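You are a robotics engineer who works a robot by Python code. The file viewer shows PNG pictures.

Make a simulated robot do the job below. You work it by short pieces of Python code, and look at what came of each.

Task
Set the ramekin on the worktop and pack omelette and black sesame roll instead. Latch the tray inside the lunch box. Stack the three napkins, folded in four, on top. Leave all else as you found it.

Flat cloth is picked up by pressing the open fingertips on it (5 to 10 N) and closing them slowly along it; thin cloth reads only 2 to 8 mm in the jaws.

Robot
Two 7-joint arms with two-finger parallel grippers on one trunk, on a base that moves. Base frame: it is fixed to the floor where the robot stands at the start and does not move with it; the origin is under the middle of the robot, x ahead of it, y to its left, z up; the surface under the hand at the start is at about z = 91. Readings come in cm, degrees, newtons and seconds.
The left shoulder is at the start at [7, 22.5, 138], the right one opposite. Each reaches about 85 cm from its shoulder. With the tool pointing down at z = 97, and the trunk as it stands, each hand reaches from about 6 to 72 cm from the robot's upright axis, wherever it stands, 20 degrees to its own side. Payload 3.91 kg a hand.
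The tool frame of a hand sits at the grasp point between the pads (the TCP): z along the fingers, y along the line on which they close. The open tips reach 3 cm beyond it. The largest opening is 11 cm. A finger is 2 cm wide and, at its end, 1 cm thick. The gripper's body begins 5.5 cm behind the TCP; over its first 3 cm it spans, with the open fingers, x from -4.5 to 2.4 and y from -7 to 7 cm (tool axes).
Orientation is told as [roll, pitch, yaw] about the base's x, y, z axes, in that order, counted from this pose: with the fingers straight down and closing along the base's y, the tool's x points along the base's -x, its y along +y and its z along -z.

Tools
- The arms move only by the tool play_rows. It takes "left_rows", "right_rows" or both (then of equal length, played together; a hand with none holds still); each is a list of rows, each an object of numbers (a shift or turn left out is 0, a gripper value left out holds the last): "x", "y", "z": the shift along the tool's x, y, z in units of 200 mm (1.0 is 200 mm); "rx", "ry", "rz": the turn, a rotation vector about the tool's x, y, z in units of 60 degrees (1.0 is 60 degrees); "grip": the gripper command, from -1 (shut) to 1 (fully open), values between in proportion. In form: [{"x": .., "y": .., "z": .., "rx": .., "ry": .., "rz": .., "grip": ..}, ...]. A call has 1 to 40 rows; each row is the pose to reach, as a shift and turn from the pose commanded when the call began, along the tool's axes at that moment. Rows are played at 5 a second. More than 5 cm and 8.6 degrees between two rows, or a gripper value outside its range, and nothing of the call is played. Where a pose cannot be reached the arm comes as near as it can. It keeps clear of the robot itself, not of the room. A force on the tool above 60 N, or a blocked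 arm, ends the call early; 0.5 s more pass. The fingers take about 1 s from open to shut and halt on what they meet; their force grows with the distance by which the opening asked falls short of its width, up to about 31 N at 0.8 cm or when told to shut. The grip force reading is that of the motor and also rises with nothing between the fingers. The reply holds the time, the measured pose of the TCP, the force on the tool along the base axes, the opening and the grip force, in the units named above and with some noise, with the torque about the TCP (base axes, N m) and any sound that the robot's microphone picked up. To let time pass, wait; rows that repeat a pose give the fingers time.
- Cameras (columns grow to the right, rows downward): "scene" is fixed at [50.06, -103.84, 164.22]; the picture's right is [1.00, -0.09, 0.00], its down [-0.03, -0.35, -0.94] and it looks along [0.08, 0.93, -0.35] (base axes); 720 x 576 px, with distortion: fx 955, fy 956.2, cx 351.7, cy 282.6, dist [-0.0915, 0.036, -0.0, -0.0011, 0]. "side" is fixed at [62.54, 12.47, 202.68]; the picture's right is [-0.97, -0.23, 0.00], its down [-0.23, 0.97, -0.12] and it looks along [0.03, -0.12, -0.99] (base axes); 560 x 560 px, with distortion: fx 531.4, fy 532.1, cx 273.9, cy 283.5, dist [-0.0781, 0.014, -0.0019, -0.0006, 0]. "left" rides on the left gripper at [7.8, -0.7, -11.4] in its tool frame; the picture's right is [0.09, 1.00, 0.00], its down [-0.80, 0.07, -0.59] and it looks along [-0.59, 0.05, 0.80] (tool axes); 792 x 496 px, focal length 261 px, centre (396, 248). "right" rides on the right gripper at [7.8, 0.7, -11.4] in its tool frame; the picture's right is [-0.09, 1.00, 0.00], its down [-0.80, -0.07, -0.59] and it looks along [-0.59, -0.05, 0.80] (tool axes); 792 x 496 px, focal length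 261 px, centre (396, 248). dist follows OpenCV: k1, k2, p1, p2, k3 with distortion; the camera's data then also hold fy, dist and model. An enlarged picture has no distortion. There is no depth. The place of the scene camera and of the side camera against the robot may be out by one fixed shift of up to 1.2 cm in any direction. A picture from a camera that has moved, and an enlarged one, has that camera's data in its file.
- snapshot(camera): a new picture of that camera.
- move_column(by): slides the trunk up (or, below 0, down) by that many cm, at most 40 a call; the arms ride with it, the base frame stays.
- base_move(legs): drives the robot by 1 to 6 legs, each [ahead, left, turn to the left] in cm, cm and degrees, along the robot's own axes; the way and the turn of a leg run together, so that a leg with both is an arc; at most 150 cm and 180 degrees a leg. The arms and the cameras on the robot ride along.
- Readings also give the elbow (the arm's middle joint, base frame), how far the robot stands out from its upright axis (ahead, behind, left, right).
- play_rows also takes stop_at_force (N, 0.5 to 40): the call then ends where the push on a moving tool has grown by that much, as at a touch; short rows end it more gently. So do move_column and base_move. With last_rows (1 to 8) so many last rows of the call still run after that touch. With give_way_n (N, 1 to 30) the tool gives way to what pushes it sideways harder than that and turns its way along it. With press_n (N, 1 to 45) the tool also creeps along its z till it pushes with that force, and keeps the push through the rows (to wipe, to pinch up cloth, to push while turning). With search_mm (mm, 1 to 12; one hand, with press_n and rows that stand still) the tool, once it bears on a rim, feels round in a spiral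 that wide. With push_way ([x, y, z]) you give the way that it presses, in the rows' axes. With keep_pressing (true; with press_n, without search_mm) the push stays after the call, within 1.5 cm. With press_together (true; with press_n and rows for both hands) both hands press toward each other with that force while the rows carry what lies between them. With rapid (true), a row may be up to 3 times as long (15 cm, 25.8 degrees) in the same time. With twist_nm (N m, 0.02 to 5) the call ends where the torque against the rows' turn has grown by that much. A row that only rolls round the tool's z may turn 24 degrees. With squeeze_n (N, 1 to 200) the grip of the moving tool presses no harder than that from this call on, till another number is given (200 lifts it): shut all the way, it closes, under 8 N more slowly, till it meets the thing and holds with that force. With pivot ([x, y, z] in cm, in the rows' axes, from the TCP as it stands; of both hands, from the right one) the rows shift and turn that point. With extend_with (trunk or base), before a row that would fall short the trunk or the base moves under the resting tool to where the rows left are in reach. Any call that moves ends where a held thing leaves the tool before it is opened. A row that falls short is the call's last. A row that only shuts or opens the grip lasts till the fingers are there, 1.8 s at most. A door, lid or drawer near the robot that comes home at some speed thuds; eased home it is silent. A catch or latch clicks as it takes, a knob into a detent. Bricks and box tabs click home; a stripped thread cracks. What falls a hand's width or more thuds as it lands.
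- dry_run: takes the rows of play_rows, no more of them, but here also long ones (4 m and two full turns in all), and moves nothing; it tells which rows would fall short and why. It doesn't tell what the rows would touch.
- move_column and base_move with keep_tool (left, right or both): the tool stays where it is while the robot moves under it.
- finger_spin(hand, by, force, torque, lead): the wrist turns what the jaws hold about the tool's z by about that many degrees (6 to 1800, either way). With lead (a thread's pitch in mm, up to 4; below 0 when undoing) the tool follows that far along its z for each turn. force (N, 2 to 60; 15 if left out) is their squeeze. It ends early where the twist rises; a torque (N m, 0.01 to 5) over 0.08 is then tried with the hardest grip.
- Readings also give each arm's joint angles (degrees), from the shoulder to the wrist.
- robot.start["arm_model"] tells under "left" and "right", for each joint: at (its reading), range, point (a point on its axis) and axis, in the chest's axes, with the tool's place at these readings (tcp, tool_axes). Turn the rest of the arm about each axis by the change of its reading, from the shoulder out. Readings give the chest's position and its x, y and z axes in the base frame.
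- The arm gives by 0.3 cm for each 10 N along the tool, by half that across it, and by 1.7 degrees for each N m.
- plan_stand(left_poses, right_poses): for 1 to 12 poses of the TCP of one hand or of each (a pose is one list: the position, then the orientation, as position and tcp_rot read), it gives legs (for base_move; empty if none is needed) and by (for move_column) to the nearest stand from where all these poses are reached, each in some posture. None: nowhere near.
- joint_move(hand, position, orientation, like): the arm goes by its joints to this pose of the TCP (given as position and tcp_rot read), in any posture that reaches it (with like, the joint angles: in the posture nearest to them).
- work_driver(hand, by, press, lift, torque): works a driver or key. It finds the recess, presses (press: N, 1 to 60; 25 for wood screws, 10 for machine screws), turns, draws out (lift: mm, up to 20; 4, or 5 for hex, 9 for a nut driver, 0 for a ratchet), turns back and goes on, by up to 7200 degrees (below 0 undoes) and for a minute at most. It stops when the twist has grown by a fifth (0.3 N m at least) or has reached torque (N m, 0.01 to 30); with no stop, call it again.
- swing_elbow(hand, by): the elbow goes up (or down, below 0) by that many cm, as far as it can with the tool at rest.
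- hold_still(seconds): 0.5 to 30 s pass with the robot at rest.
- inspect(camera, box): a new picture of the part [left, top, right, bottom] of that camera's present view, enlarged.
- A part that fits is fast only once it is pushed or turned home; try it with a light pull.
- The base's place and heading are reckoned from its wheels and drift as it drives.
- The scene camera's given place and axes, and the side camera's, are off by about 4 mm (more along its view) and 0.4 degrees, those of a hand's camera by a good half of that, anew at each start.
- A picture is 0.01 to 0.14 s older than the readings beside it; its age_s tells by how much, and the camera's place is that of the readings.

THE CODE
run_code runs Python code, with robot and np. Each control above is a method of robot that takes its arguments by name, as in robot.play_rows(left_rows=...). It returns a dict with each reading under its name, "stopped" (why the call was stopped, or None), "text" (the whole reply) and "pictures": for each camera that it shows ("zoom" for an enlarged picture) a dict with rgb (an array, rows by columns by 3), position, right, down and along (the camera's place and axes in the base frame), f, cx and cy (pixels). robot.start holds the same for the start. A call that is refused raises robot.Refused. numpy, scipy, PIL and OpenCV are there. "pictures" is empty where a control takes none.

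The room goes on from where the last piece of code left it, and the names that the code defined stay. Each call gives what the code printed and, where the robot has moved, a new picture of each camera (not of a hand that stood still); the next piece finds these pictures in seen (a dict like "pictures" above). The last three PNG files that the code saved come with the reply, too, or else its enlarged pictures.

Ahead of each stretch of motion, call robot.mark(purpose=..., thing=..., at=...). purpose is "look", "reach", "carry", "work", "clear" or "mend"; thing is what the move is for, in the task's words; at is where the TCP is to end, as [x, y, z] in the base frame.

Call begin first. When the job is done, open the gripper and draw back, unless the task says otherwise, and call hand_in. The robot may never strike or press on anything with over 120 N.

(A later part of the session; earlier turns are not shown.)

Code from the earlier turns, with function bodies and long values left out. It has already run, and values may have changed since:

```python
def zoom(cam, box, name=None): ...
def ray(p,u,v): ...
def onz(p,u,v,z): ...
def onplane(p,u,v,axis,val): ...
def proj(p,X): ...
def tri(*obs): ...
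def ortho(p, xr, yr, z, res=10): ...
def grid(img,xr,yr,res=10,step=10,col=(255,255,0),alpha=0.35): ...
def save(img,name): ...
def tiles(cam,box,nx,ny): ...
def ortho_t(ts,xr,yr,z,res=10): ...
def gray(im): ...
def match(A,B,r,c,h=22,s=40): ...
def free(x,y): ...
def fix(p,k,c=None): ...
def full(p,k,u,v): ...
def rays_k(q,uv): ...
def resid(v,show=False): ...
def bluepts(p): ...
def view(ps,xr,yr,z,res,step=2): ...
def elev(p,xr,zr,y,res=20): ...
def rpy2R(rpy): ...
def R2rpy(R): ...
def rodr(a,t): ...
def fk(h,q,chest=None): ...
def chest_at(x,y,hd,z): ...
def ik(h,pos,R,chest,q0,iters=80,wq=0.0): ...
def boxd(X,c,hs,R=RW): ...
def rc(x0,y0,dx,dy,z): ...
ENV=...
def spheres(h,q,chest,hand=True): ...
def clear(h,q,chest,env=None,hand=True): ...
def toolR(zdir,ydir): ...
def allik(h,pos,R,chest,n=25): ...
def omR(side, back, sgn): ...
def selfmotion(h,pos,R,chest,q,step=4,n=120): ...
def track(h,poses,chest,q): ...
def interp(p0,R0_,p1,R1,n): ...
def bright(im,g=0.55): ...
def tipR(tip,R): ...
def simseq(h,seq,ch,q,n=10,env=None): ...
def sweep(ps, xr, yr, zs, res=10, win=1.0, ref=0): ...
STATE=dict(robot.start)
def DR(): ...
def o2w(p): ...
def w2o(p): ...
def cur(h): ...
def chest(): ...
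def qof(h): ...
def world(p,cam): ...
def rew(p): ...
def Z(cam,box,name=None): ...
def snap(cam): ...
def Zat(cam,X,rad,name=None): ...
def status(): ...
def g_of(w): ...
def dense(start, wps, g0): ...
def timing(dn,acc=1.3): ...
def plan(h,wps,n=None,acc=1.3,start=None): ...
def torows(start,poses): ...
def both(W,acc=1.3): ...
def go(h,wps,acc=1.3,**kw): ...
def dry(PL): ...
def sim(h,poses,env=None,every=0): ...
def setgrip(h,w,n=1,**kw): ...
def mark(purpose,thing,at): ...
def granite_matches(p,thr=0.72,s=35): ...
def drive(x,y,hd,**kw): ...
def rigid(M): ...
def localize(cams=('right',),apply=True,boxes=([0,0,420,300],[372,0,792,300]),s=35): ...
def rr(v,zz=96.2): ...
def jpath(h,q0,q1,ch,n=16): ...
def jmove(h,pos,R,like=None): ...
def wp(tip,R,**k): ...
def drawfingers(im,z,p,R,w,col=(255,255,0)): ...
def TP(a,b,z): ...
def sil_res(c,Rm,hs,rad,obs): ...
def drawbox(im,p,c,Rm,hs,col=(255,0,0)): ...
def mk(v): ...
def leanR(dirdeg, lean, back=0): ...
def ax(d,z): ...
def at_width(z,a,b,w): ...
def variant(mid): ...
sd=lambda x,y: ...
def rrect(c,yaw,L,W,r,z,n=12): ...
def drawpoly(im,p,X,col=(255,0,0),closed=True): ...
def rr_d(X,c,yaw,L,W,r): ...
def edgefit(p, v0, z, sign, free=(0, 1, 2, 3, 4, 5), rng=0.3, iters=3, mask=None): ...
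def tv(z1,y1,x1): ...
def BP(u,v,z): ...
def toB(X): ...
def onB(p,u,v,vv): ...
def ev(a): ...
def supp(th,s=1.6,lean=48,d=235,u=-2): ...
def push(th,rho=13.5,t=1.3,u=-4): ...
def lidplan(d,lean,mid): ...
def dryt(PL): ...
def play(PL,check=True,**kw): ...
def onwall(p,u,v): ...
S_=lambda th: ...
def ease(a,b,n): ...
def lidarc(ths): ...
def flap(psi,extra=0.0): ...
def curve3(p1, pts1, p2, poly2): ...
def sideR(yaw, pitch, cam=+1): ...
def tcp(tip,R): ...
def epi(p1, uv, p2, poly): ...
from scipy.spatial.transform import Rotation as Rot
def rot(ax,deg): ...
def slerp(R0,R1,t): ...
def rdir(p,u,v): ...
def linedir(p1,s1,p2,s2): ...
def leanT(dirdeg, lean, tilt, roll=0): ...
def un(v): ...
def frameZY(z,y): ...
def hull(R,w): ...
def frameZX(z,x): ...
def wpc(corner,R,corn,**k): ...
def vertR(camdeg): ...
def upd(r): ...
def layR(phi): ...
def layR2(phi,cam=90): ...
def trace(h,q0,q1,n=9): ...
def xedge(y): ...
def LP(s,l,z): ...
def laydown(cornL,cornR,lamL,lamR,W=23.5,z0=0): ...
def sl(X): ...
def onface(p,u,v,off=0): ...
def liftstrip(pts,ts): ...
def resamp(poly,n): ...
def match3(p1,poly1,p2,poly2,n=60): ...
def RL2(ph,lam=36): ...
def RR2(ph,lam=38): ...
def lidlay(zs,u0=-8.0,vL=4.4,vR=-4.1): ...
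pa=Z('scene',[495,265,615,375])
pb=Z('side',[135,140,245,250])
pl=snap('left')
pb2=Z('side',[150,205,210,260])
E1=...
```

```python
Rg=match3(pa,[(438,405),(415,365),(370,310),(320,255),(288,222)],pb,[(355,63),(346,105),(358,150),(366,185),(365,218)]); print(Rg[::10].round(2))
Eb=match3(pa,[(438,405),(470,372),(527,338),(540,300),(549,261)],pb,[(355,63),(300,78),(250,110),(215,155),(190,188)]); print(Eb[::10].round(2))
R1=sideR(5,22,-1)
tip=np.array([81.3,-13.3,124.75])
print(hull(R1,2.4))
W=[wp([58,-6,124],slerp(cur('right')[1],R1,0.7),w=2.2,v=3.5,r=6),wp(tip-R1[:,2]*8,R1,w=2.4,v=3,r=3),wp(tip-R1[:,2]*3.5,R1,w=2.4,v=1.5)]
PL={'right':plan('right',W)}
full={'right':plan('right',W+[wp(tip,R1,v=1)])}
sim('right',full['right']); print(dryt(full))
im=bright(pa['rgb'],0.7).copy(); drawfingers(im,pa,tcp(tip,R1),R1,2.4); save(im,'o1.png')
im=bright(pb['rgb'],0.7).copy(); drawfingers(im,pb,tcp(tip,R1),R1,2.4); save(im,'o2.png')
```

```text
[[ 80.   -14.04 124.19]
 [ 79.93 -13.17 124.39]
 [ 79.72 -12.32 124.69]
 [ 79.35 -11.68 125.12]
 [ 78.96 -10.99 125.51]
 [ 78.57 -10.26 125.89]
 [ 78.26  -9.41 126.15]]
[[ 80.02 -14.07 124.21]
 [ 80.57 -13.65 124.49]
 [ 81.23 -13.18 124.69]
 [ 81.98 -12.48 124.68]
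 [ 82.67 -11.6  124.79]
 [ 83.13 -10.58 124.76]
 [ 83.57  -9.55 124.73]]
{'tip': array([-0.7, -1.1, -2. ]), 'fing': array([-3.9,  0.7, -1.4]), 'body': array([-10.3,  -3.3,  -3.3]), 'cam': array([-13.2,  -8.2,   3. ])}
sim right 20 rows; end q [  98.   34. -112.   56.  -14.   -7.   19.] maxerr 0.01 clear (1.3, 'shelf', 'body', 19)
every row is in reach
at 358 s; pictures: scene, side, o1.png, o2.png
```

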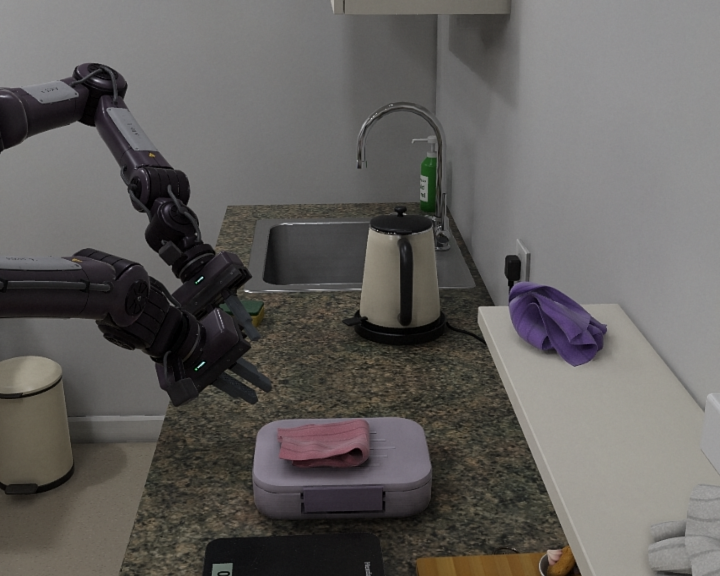

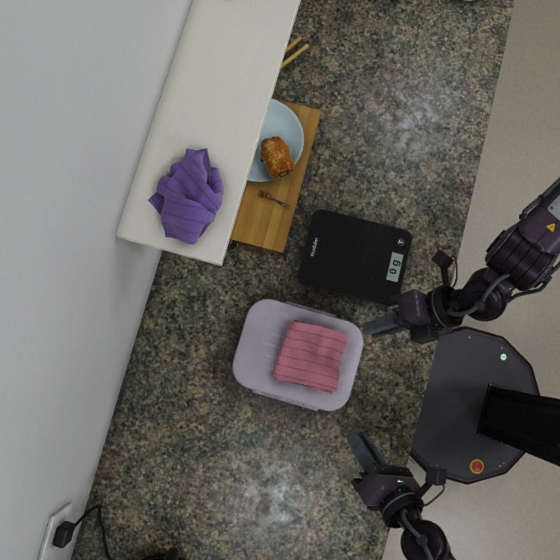

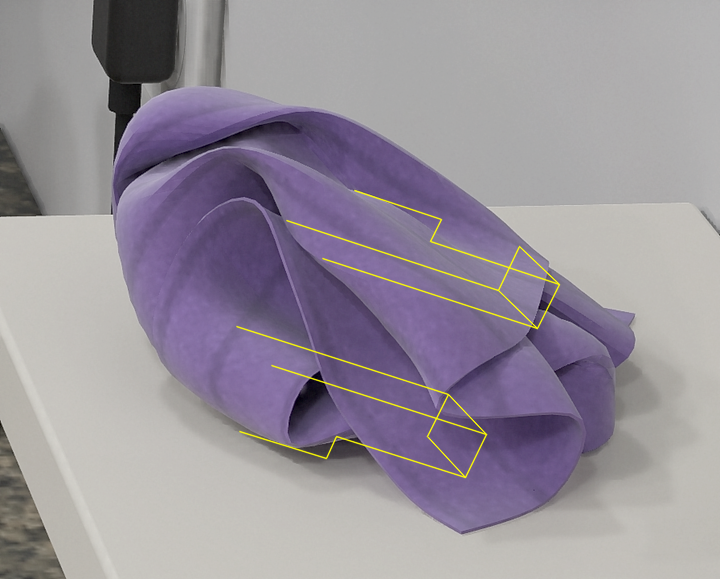

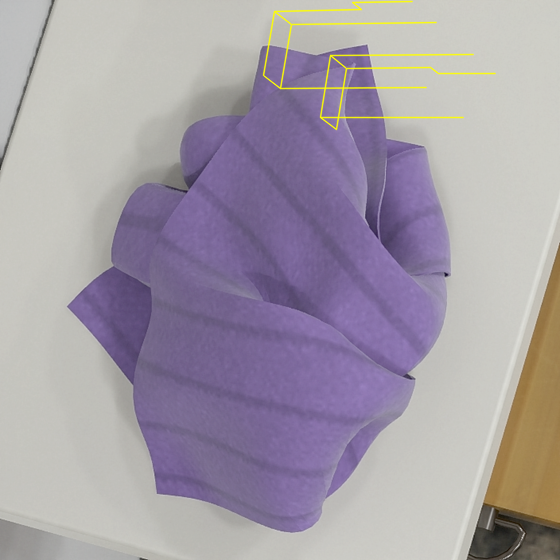

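```python
R1=sideR(5,23,-1)
tip=np.array([81.9,-13.4,124.45])
W=[wp([58,-6,125],slerp(cur('right')[1],R1,0.7),w=2.2,v=3.5,r=6),wp(tip-R1[:,2]*9,R1,w=2.2,v=3,r=3),wp(tip-R1[:,2]*3.5,R1,w=2.2,v=1.8),wp(tip,R1,v=1.1)]
PL={'right':plan('right',W)}
sim('right',PL['right'])
mark('reach','purple napkin',tcp(tip,R1))
play(PL); status()
save(bright(Z('scene',[495,265,615,375])['rgb'],0.7),'o1.png'); save(bright(Z('right',[300,120,500,260])['rgb'],0.7),'o2.png')
```

```text
sim right 20 rows; end q [  97.   32. -111.   52.  -15.   -5.   19.] maxerr 0.01 clear (0.7, 'shelf', 'body', 19)
left pos [ 43.84  26.   109.94] rpy [-45.1  23.8  65.2] w 1.41 ff 0.1 F [1.3, 3.0, -0.1] q [96, 66, -122, 126, -15, -18, -151] elb [ 19.  65. 138.]
right pos [ 79.19 -13.74 125.53] rpy [-67.1  -0.5  95. ] w 2.03 ff 0.0 F [0.6, 0.3, -0.5] q [97, 33, -110, 53, -15, -5, 19] elb [ 27. -22. 140.]
base [-4.52, 16.68, -3.0] chest z 138.05 t 362.7 stopped None
at 363 s; pictures: scene, right, side, o1.png, o2.png
```

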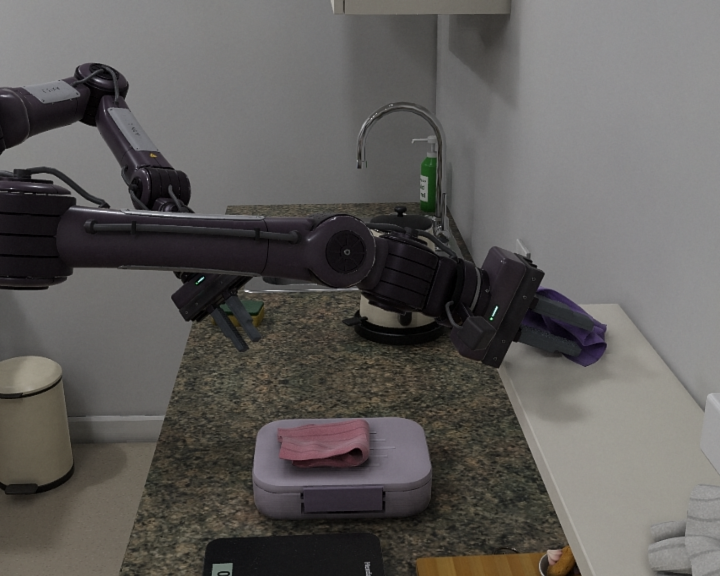

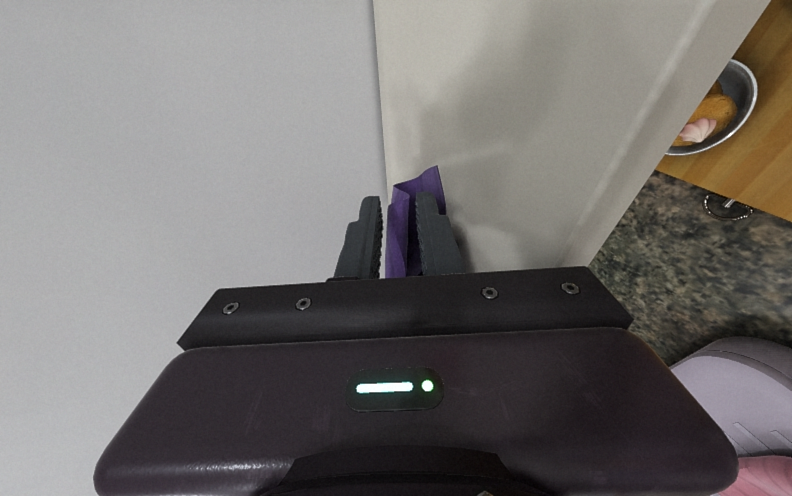

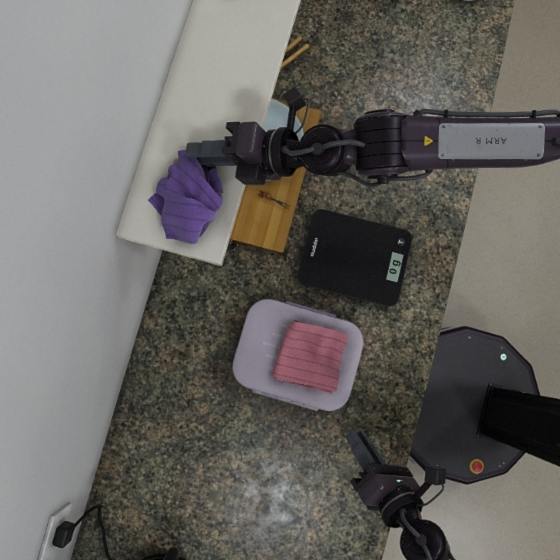

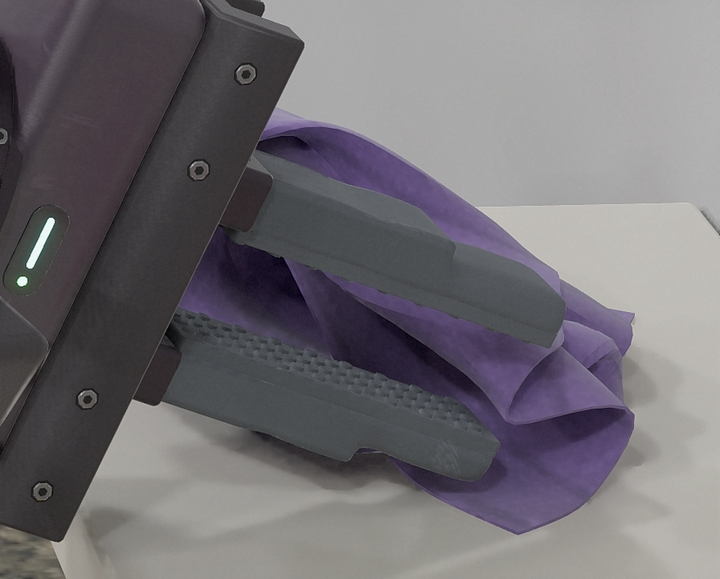

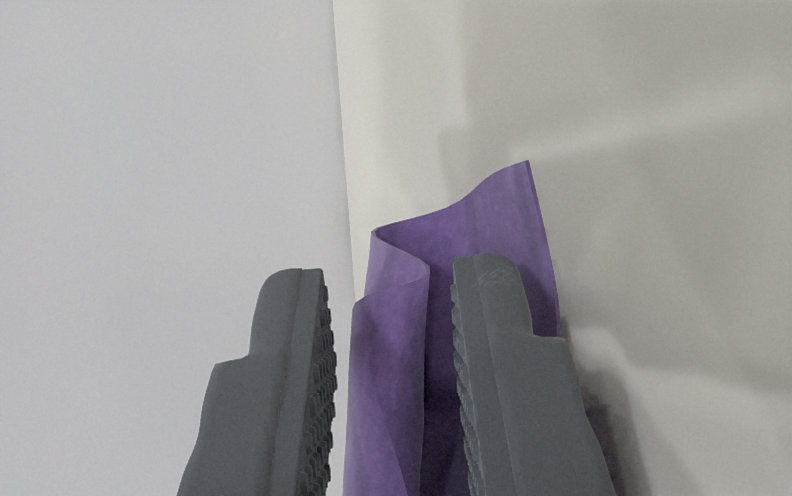

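```python
pa=Z('scene',[495,265,615,375]); pr=Z('right',[300,120,500,260])
X,e=tri((pa,510,424),(pr,428,266)); p,R=cur('right'); print(X,e,R.T@(X-p))
Rg=match3(pa,[(510,424),(470,385),(400,335),(330,285)],pr,[(428,266),(425,350),(423,420),(420,490)]); print(((Rg-p)@R)[::8].round(2))
```

```text
[ 81.22 -14.88 124.  ] [0.07 0.07] [1.33 0.65 2.36]
[[ 1.28  0.65  2.39]
 [ 0.74  0.67  2.53]
 [ 0.26  0.61  2.38]
 [-0.24  0.56  2.22]
 [-0.66  0.51  1.93]
 [-1.05  0.46  1.6 ]
 [-1.41  0.41  1.23]
 [-1.74  0.34  0.81]
 [-1.46  0.21  0.04]
 [-0.85  0.06 -0.88]]
at 363 s; pictures: 798_zoom.png, 799_zoom.png
```

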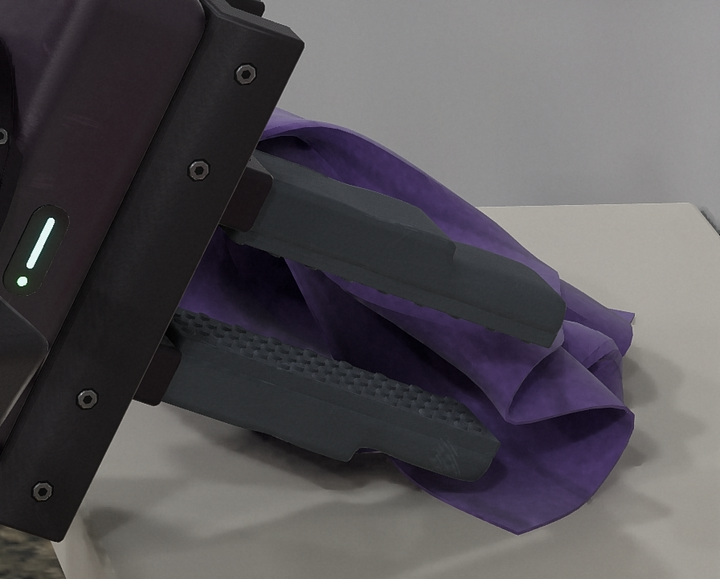

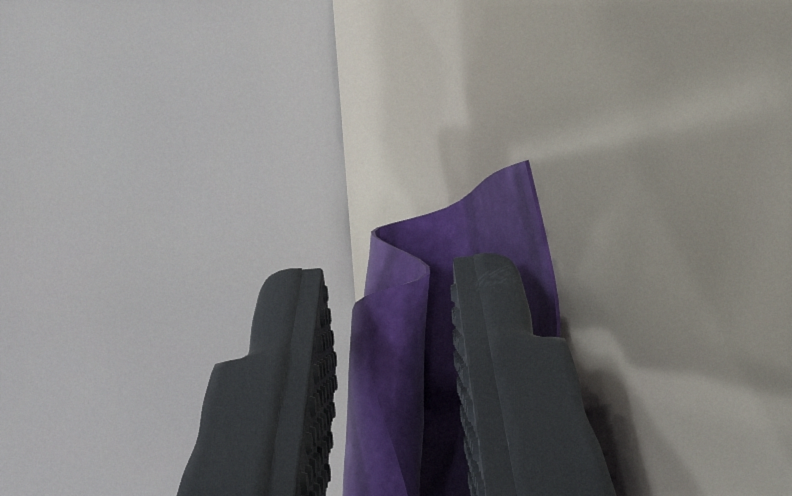

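```python
R2=sideR(5,28,-1); tip2=np.array([82.6,-13.4,124.4])
sim('right',plan('right',[wp(tip2,R2,v=0.5)]))
rows=plan('right',[wp(tip2,R2,v=0.5,w=2.0)],n=2)
rows=[(p,R,g_of(w)) for (p,R,g),w in zip(rows,(2.0,0))]+[(rows[-1][0],R2,-1)]*2
play({'right':rows},check=False); status()
save(bright(Z('scene',[495,265,615,375])['rgb'],0.7),'o1.png')
```

```text
sim right 2 rows; end q [  98.   28. -110.   45.  -23.    0.   19.] maxerr 0.0 clear (0.7, 'shelf', 'body', 0)
left pos [ 43.79  25.96 109.96] rpy [-45.1  23.7  65.2] w 1.41 ff 0.1 F [1.8, 3.8, 1.1] q [96, 66, -122, 126, -15, -18, -151] elb [ 19.  65. 138.]
right pos [ 80.01 -13.68 125.84] rpy [-62.    0.3  95. ] w 0.2 ff 30.8 F [0.8, -1.2, 0.5] q [98, 28, -110, 45, -22, 0, 19] elb [ 28. -20. 141.]
base [-4.52, 16.68, -3.0] chest z 138.06 t 363.6 stopped None
at 364 s; pictures: scene, right, side, o1.png
```

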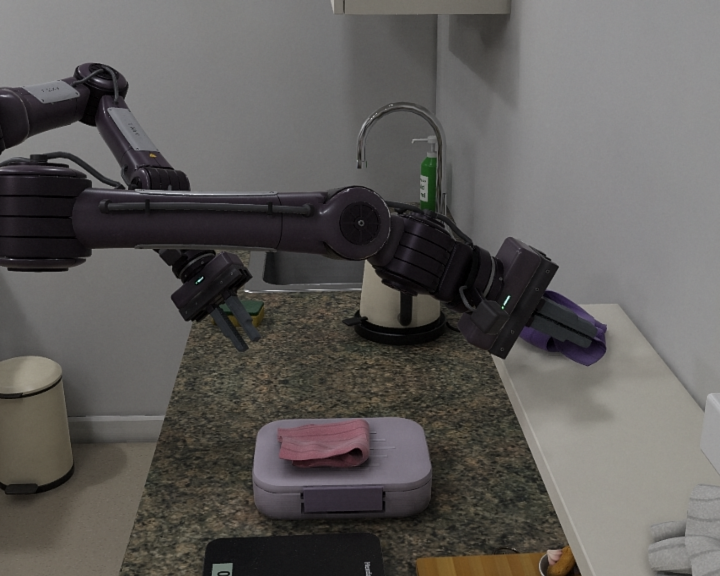

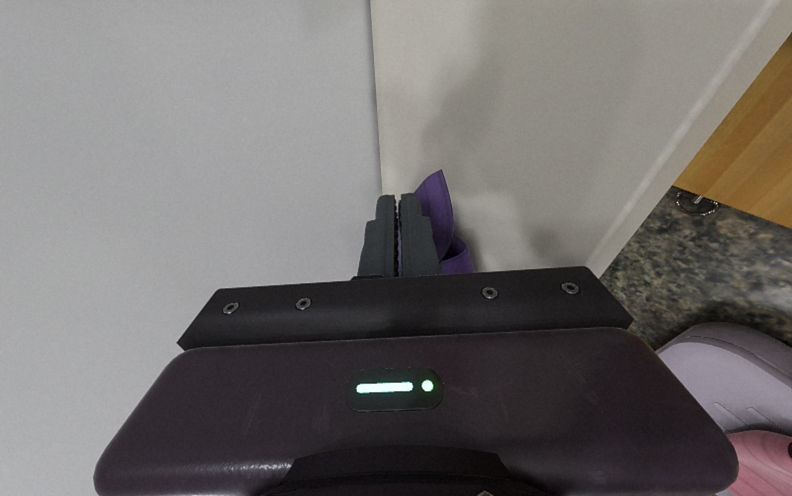

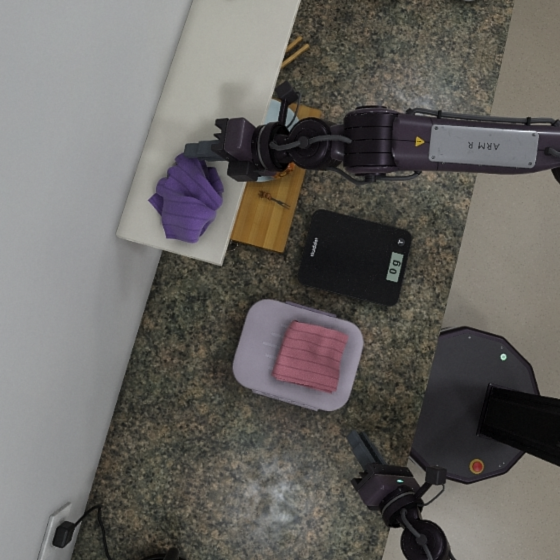

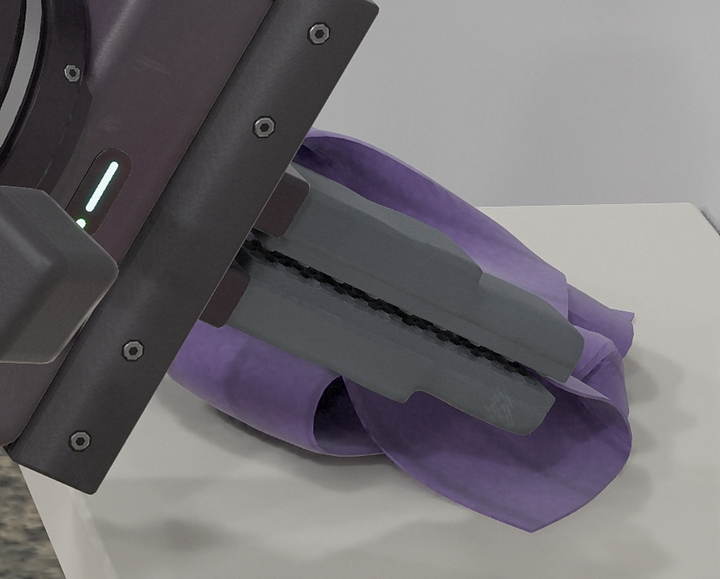

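```python
R3=sideR(32,30,-1)
W=[wp([79,-12,135],sideR(6,22,-1),w=0,v=2.5,r=5),wp([70,-6,143],sideR(15,22,-1),w=0,v=2.8,r=6),wp([53,3,140],R3,w=0,v=2.5)]
PL={'right':plan('right',W,acc=0.6)}
sim('right',PL['right'])
mark('carry','purple napkin',tcp([53,3,140],R3))
play(PL); status()
pa=Z('scene',[240,110,460,400]); pb=Z('side',[260,230,420,390])
save(bright(pa['rgb'],0.7),'o1.png'); save(bright(pb['rgb'],0.7),'o2.png')
```

```text
sim right 20 rows; end q [127.  61. -99. 116. -48.   0.  30.] maxerr 0.02 clear (1.4, 'shelf', 'body', 0)
left pos [ 43.84  25.98 109.9 ] rpy [-45.1  23.8  65.2] w 1.41 ff 0.0 F [1.8, 2.1, 1.1] q [96, 66, -122, 126, -15, -18, -150] elb [ 19.  65. 138.]
right pos [ 50.71   1.69 141.53] rpy [-59.8   0.  121.9] w 0.2 ff 31.1 F [1.0, 0.2, 0.1] q [129, 61, -100, 117, -48, 0, 31] elb [ 13. -32. 148.]
base [-4.52, 16.68, -3.0] chest z 138.03 t 368.0 stopped None
at 368 s; pictures: scene, right, side, o1.png, o2.png
```

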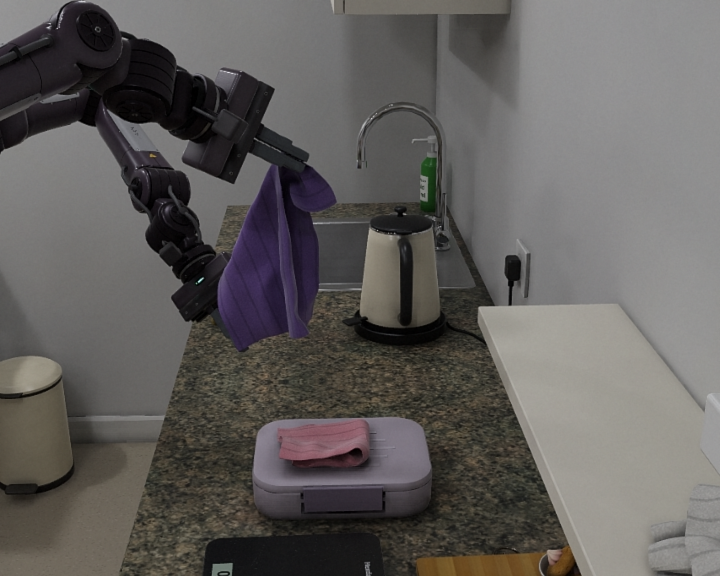

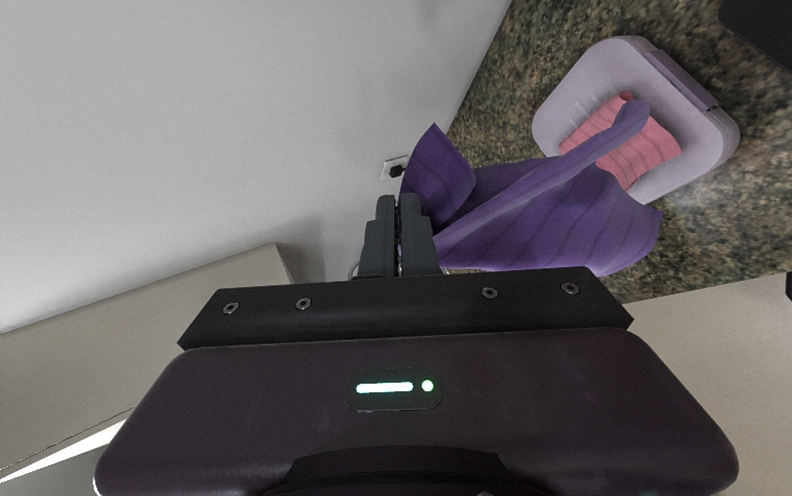

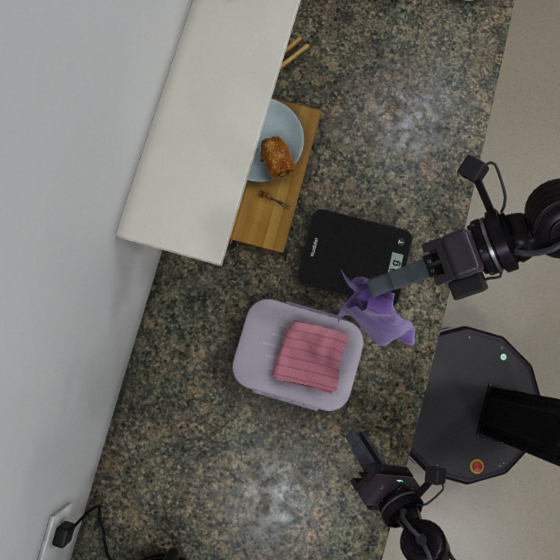

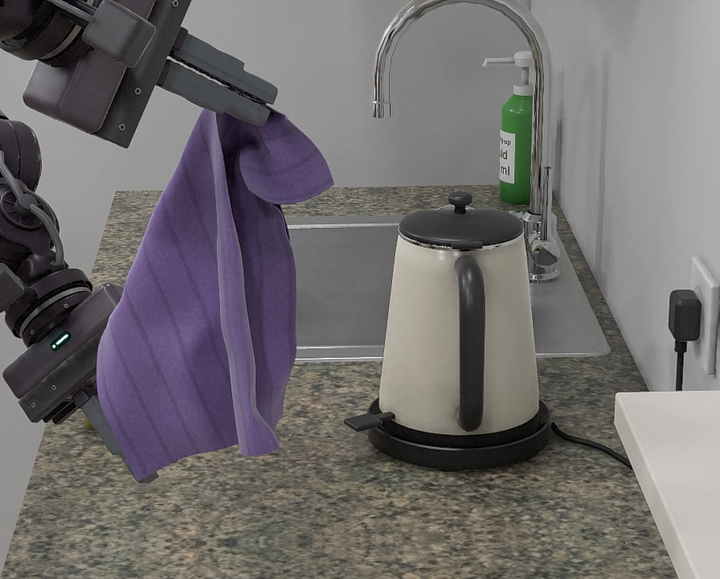

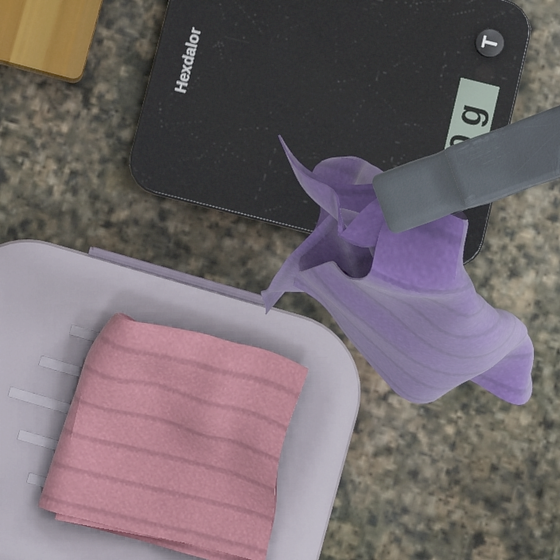

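```python
pa=Z('scene',[190,150,370,370]); pb=Z('side',[325,255,425,355]); pr=Z('right',[390,70,690,290])
save(bright(pa['rgb'],0.6),'o1.png'); save(bright(pb['rgb'],0.7),'o2.png'); save(bright(pr['rgb'],0.6),'o3.png')
```

```text
at 370 s; pictures: o1.png, o2.png, o3.png
```

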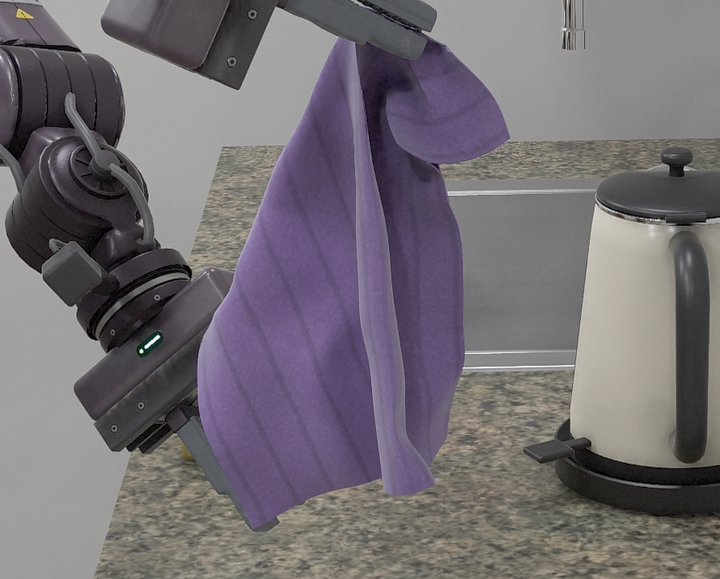

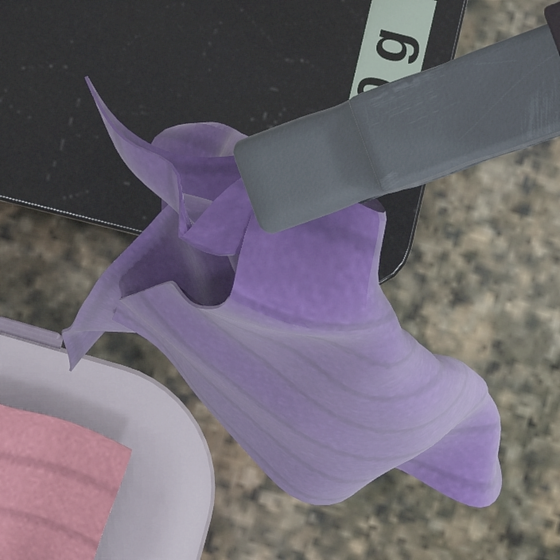

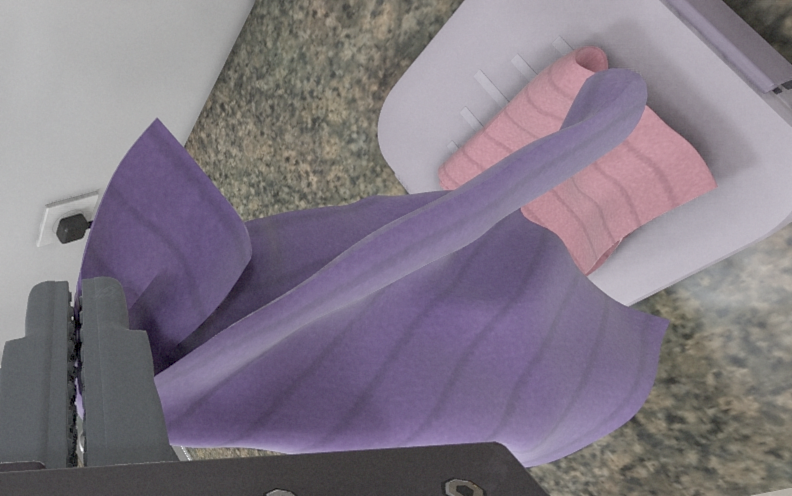

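```python
print('C1',tri((pa,510,138),(pb,86,75),(pr,157,118)))
print('bottom',tri((pa,252,530),(pr,669,321)))
for uv in [(72,370),(63,332)]:
    print(uv,epi(pb,uv,pa,[(440,168),(460,235),(465,360),(447,435),(430,468)]), [ (z,proj(pa,onz(pb,*uv,z)).round()[0]) for z in (116,120,124)])
E1=match3(pa,[(510,138),(495,100),(470,70),(442,43)],pr,[(157,118),(125,155),(100,205),(82,270)]); print(E1[::15].round(2))
E2=match3(pa,[(510,138),(480,156),(440,165),(410,152),(390,128)],pr,[(157,118),(200,170),(235,210),(251,250),(225,300),(175,345)]); print(E2[::12].round(2))
pl=snap('left'); save(bright(pl['rgb'],0.7),'o1.png'); print(proj(pl,[[52,7,115],[52,7,120]]))
```

```text
C1 (array([ 56.63,   0.8 , 135.83]), array([0.11, 0.17, 0.24]))
bottom (array([ 44.54,   4.91, 115.98]), array([0.13, 0.13]))
(72, 370) (array([ 54.6 ,   7.2 , 128.28]), np.float64(0.01), array([461., 260.])) [(116, array([439., 510.])), (120, array([446., 430.])), (124, array([453., 349.]))]
(63, 332) (array([ 54.55,   5.89, 123.42]), np.float64(0.0), array([463.2, 367.5])) [(116, array([451., 519.])), (120, array([457., 438.])), (124, array([464., 356.]))]
[[ 56.5    0.33 136.09]
 [ 56.1    0.77 137.08]
 [ 55.64   1.49 137.82]
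 [ 55.01   2.12 138.5 ]
 [ 54.25   2.75 139.16]]
[[ 56.47   0.39 136.  ]
 [ 55.49   1.11 135.19]
 [ 54.32   1.43 134.76]
 [ 53.14   1.58 134.73]
 [ 52.31   2.16 134.96]
 [ 52.22   4.82 134.62]]
[[ 229.86 -126.52]
 [  82.32 -274.69]]
at 370 s; pictures: o1.png
```

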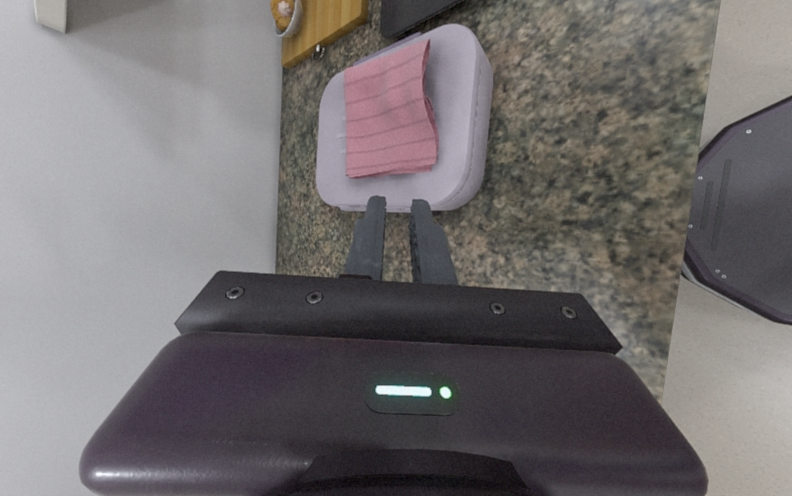

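```python
pL,RL=cur('left'); pR,RR=cur('right')
RLw=frameZX([0.3,-0.94,0.12],[0,0,-1])
def rollpath(h,R0,R1,n=4,sign=+1):
    # swing by the shortest arc and roll about the tool z in the given sense
    z0,z1=R0[:,2],R1[:,2]; ax=np.cross(z0,z1); an=np.degrees(np.arccos(np.clip(z0@z1,-1,1))); ax=un(ax)
    Rs=rot(ax,an)@R0; M=Rs.T@R1; ro=np.degrees(np.arctan2(M[1,0],M[0,0]))
    if sign and ro*sign<0: ro+=360*sign
    return [rot(ax,an*t)@R0@rot([0,0,1],ro*t) for t in np.linspace(0,1,n+1)[1:]],ro
t0=pL+3*RL[:,2]; t1=np.array([41,23,119.])
for sg in (1,-1):
    Rs,ro=rollpath('left',RL,RLw,4,sg)
    WL=[wp(t0+(t1-t0)*t,R_,w=2.6,a=8,r=6) for t,R_ in zip((.3,.6,.85,1),Rs)]
    print(sg,ro); sim('left',plan('left',WL),every=6)
R4=sideR(70,30,-1); WR=[wp([45.5,7,143],R4,w=0,v=1.2,a=4)]
sim('right',plan('right',WR))
```

```text
1 130.04410082756937
0 [ 43.8  26.  110.1] [  96.   66. -122.  126.  -14.  -18. -153.] 0.0 (16.7, 'box', 'body')
6 [ 42.3  26.1 113.4] [ 123.   58. -147.  129.   -4.  -11. -172.] 5.5 (19.1, 'box', 'body')
12 [ 40.9  26.  116.7] [ 139.   27. -147.  144.  -13.  -48. -172.] 14.8 (24.3, 'box', 'body')
18 [ 40.2  25.9 118.5] [ 114.    6. -147.  138.  -84. -115. -125.] 12.5 (19.5, 'top', 'cam')
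sim left 21 rows; end q [ 115.    5. -147.  138.  -84. -115. -129.] maxerr 15.67 clear (16.7, 'box', 'body', 0)
-1 -229.95589917243063
0 [ 43.8  26.  110. ] [  96.   66. -122.  126.  -15.  -17. -149.] 0.0 (16.8, 'box', 'body')
6 [ 42.8  26.  112.1] [  91.   73. -118.  127.   -8.   -7. -113.] 0.0 (18.8, 'box', 'box')
12 [ 41.9  26.  114.4] [  86.   78. -116.  127.   -1.    4.  -71.] 0.0 (19.2, 'box', 'body')
18 [ 41.   26.  116.4] [  81.   79. -115.  125.    8.   15.  -26.] 0.0 (18.4, 'box', 'body')
24 [ 40.4  25.9 117.8] [  76.   78. -113.  122.   18.   25.   21.] 0.0 (19.2, 'top', 'cam')
30 [ 40.1  25.8 118.6] [  68.   75. -111.  118.   29.   33.   65.] 0.0 (15.6, 'top', 'cam')
sim left 32 rows; end q [  68.   75. -111.  117.   29.   33.   67.] maxerr 0.02 clear (15.6, 'top', 'cam', 30)
sim right 11 rows; end q [127.  63. -98. 109. -40.  38.   7.] maxerr 0.02 clear (33.4, 'shelf', 'body', 0)
at 370 s; pictures: none, as the robot has not moved
```

```python
Rs,ro=rollpath('left',RL,RLw,4,-1)
WL=[wp(t0+(t1-t0)*t,R_,w=2.6,a=8.2,r=6) for t,R_ in zip((.3,.6,.85,1),Rs)]
PLl=plan('left',WL); PLr=plan('right',WR,n=16); PLr=PLr+[PLr[-1]]*(len(PLl)-len(PLr))
mark('reach','corner of the purple napkin',tcp(t1,RLw))
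play({'left':PLl,'right':PLr}); status()
pa=Z('scene',[130,130,330,350]); pl=Z('left',[260,0,540,260]); pb=Z('side',[360,290,480,410])
save(bright(pa['rgb'],0.6),'o1.png'); save(bright(pb['rgb'],0.7),'o2.png'); save(bright(pl['rgb'],0.6),'o3.png')
```

```text
Traceback (most recent call last):
  File "code211", line 5, in <module>
    play({'left':PLl,'right':PLr}); status()
    ~~~~^^^^^^^^^^^^^^^^^^^^^^^^^^
  File "code84", line 9, in play
    if 'every row' not in t: raise RuntimeError('not played: '+t)
                             ^^^^^^^^^^^^^^^^^^^^^^^^^^^^^^^^^^^^
RuntimeError: not played: left hand would fall short: row 25, 26, 27, 28, 29, 30, 31, 32 (row 25: joint 3, 7 at its end (1 is at the shoulder); short by 0.1 cm and 148.0 degrees; another posture of the arm reaches the last pose; with extend_with the robot looks for a place from which the rows are in reach)
at 370 s; pictures: scene, side
```

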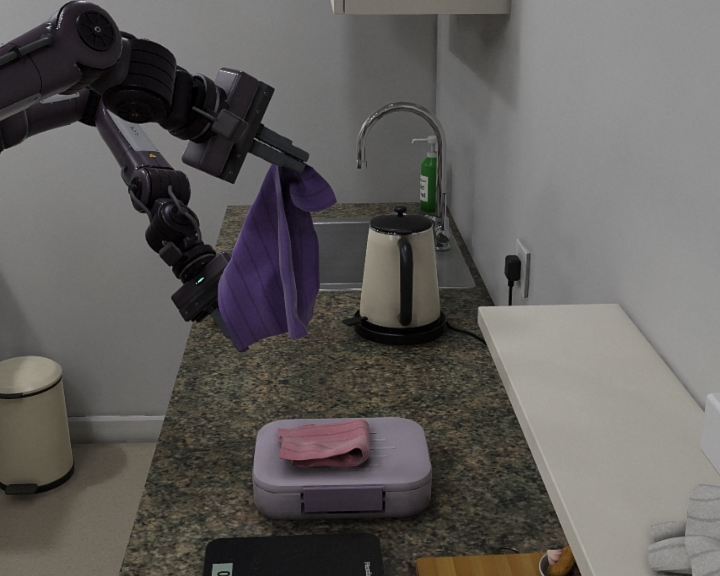

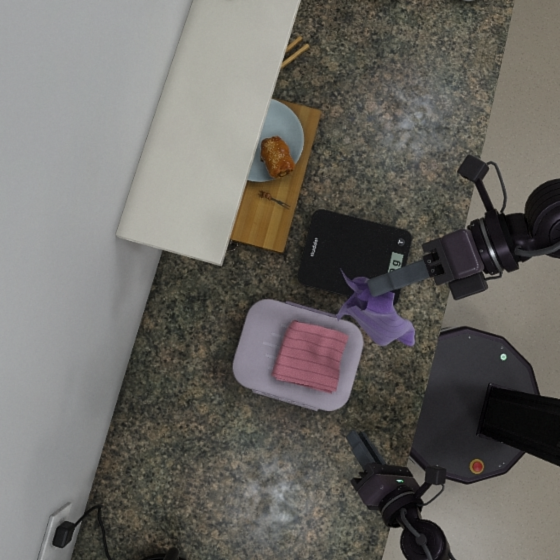

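```python
def torows(start,poses):
    p0,R_=start; rows=[]; prev=np.zeros(3)
    for p,R,g in poses:
        d=R_.T@(p-p0)/20; rv=np.degrees(Rot.from_matrix(R_.T@R).as_rotvec()); n=np.linalg.norm(rv)
        if n>1:
            alt=rv*(n-360)/n
            if np.linalg.norm(alt-prev)<np.linalg.norm(rv-prev): rv=alt
        prev=rv; rv=rv/60
        rows.append(dict(x=float(d[0]),y=float(d[1]),z=float(d[2]),rx=float(rv[0]),ry=float(rv[1]),rz=float(rv[2]),grip=float(np.clip(g,-1,1))))
    return rows
rw=torows(cur('left'),PLl); V=np.array([[r['rx'],r['ry'],r['rz']] for r in rw])*60
print(np.linalg.norm(np.diff(V,axis=0),axis=1).round(1))
print(dryt({'left':PLl,'right':PLr}))
```

```text
[ 4.6  7.1  8.   8.   8.   8.   8.   8.   8.   8.   8.   8.   8.   8.   8.1  8.1  8.2  8.2  8.3  8.3  8.4  8.6  8.8  9.   9.4  9.6  9.9 10.2  9.   5.8  2.4]
every row is in reach
at 370 s; pictures: scene, side
```

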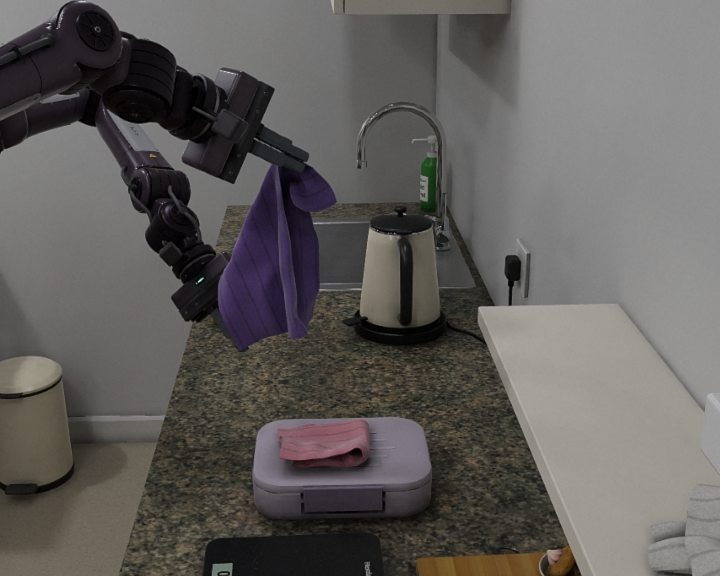

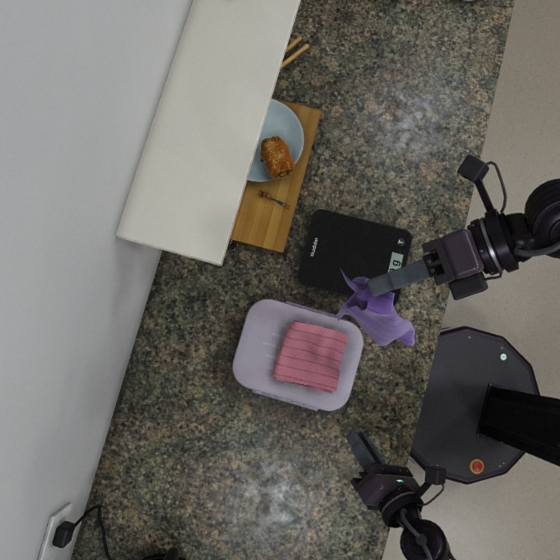

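```python
mark('reach','corner of the purple napkin',tcp(t1,RLw))
play({'left':PLl,'right':PLr}); status()
pa=Z('scene',[130,130,330,350]); pl=Z('left',[260,0,540,260]); pb=Z('side',[360,290,480,410])
save(bright(pa['rgb'],0.6),'o1.png'); save(bright(pb['rgb'],0.7),'o2.png'); save(bright(pl['rgb'],0.6),'o3.png')
```

```text
left pos [ 40.19  25.84 118.64] rpy [-177.   -82.8  104.6] w 2.42 ff 0.1 F [0.9, 1.7, -0.5] q [65, 75, -107, 117, 28, 34, 66] elb [ 13.  67. 133.]
right pos [ 44.69   4.59 144.52] rpy [-60.1  -0.3 159.9] w 0.2 ff 31.3 F [1.0, -0.1, 0.9] q [127, 63, -98, 109, -40, 38, 7] elb [ 12. -32. 147.]
base [-4.52, 16.68, -3.0] chest z 138.06 t 377.0 stopped None
at 377 s; pictures: scene, right, left, side, o1.png, o2.png, o3.png
```

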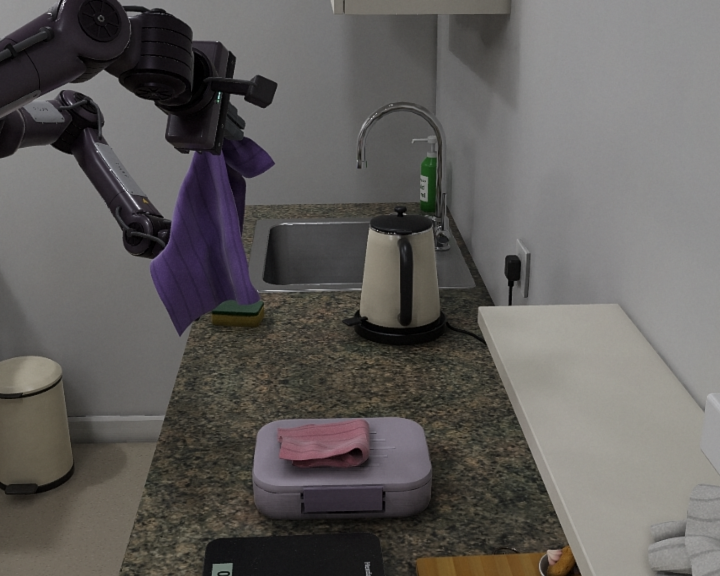

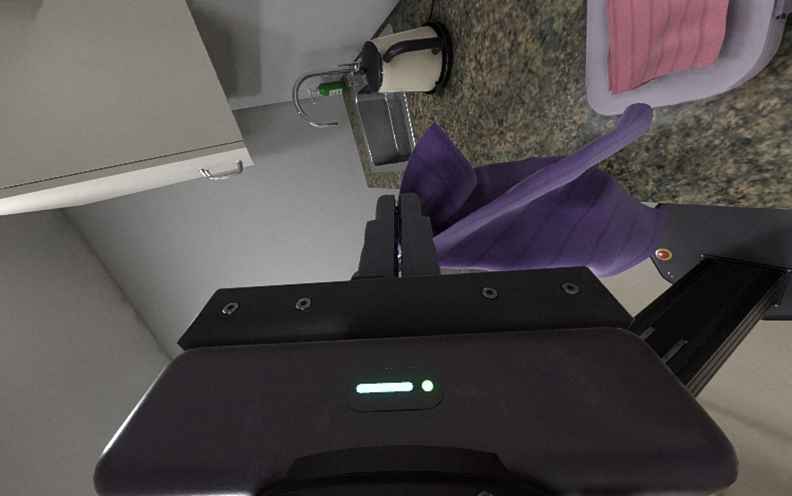

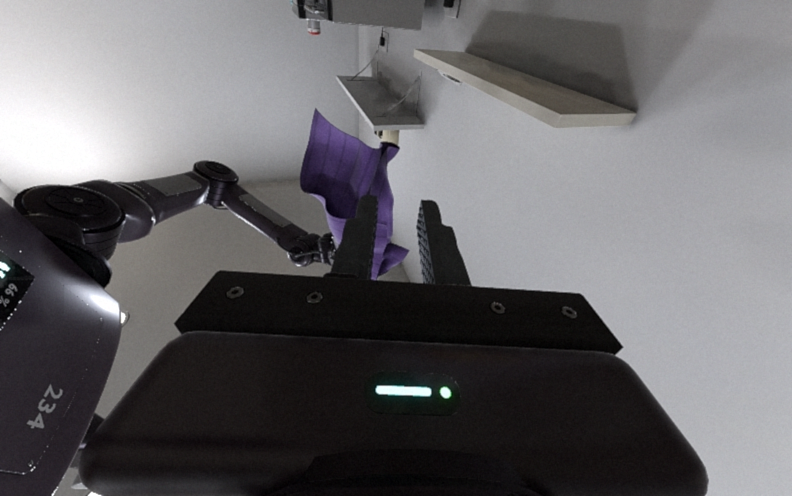

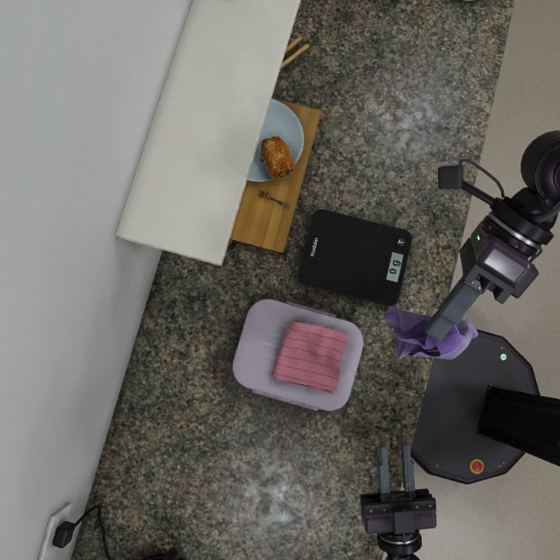

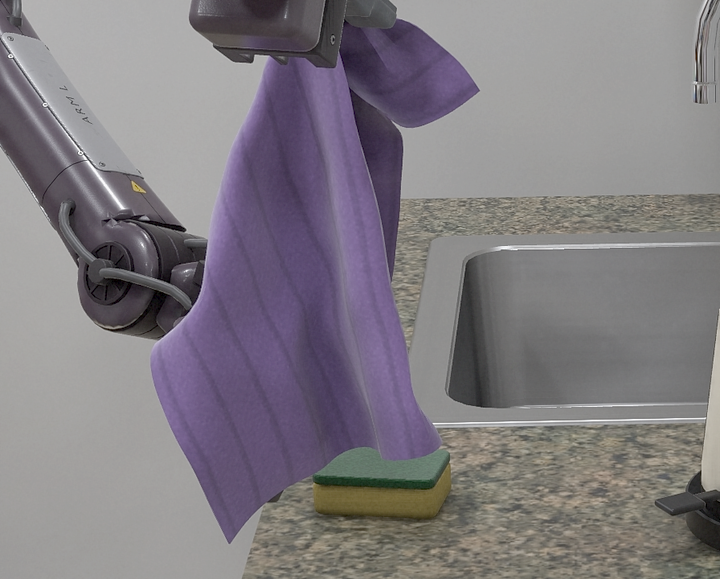

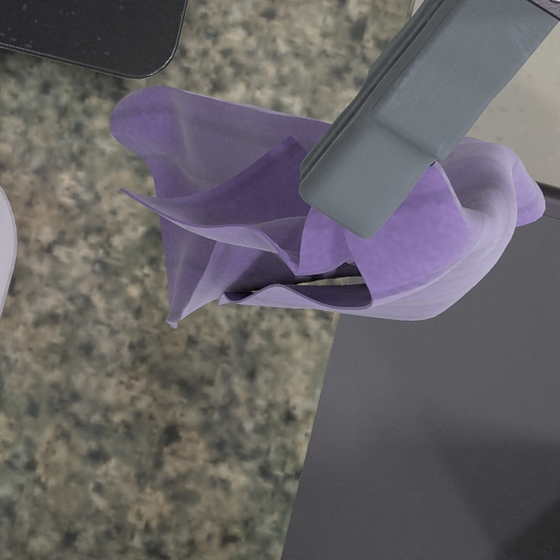

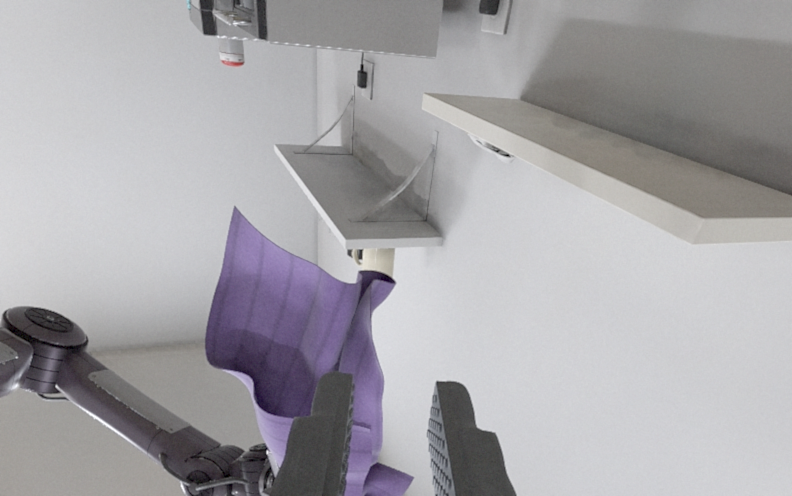

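```python
pl=Z('left',[290,100,430,290]); save(bright(pl['rgb'],0.55),'o1.png'); print(pl['rgb'].shape)
pl2=Z('left',[345,130,415,260]); save(bright(pl2['rgb'],0.5),'o2.png')
pb=Z('side',[380,305,445,370]); save(bright(pb['rgb'],0.7),'o3.png')
```

```text
(496, 792, 3)
at 377 s; pictures: o1.png, o2.png, o3.png
```

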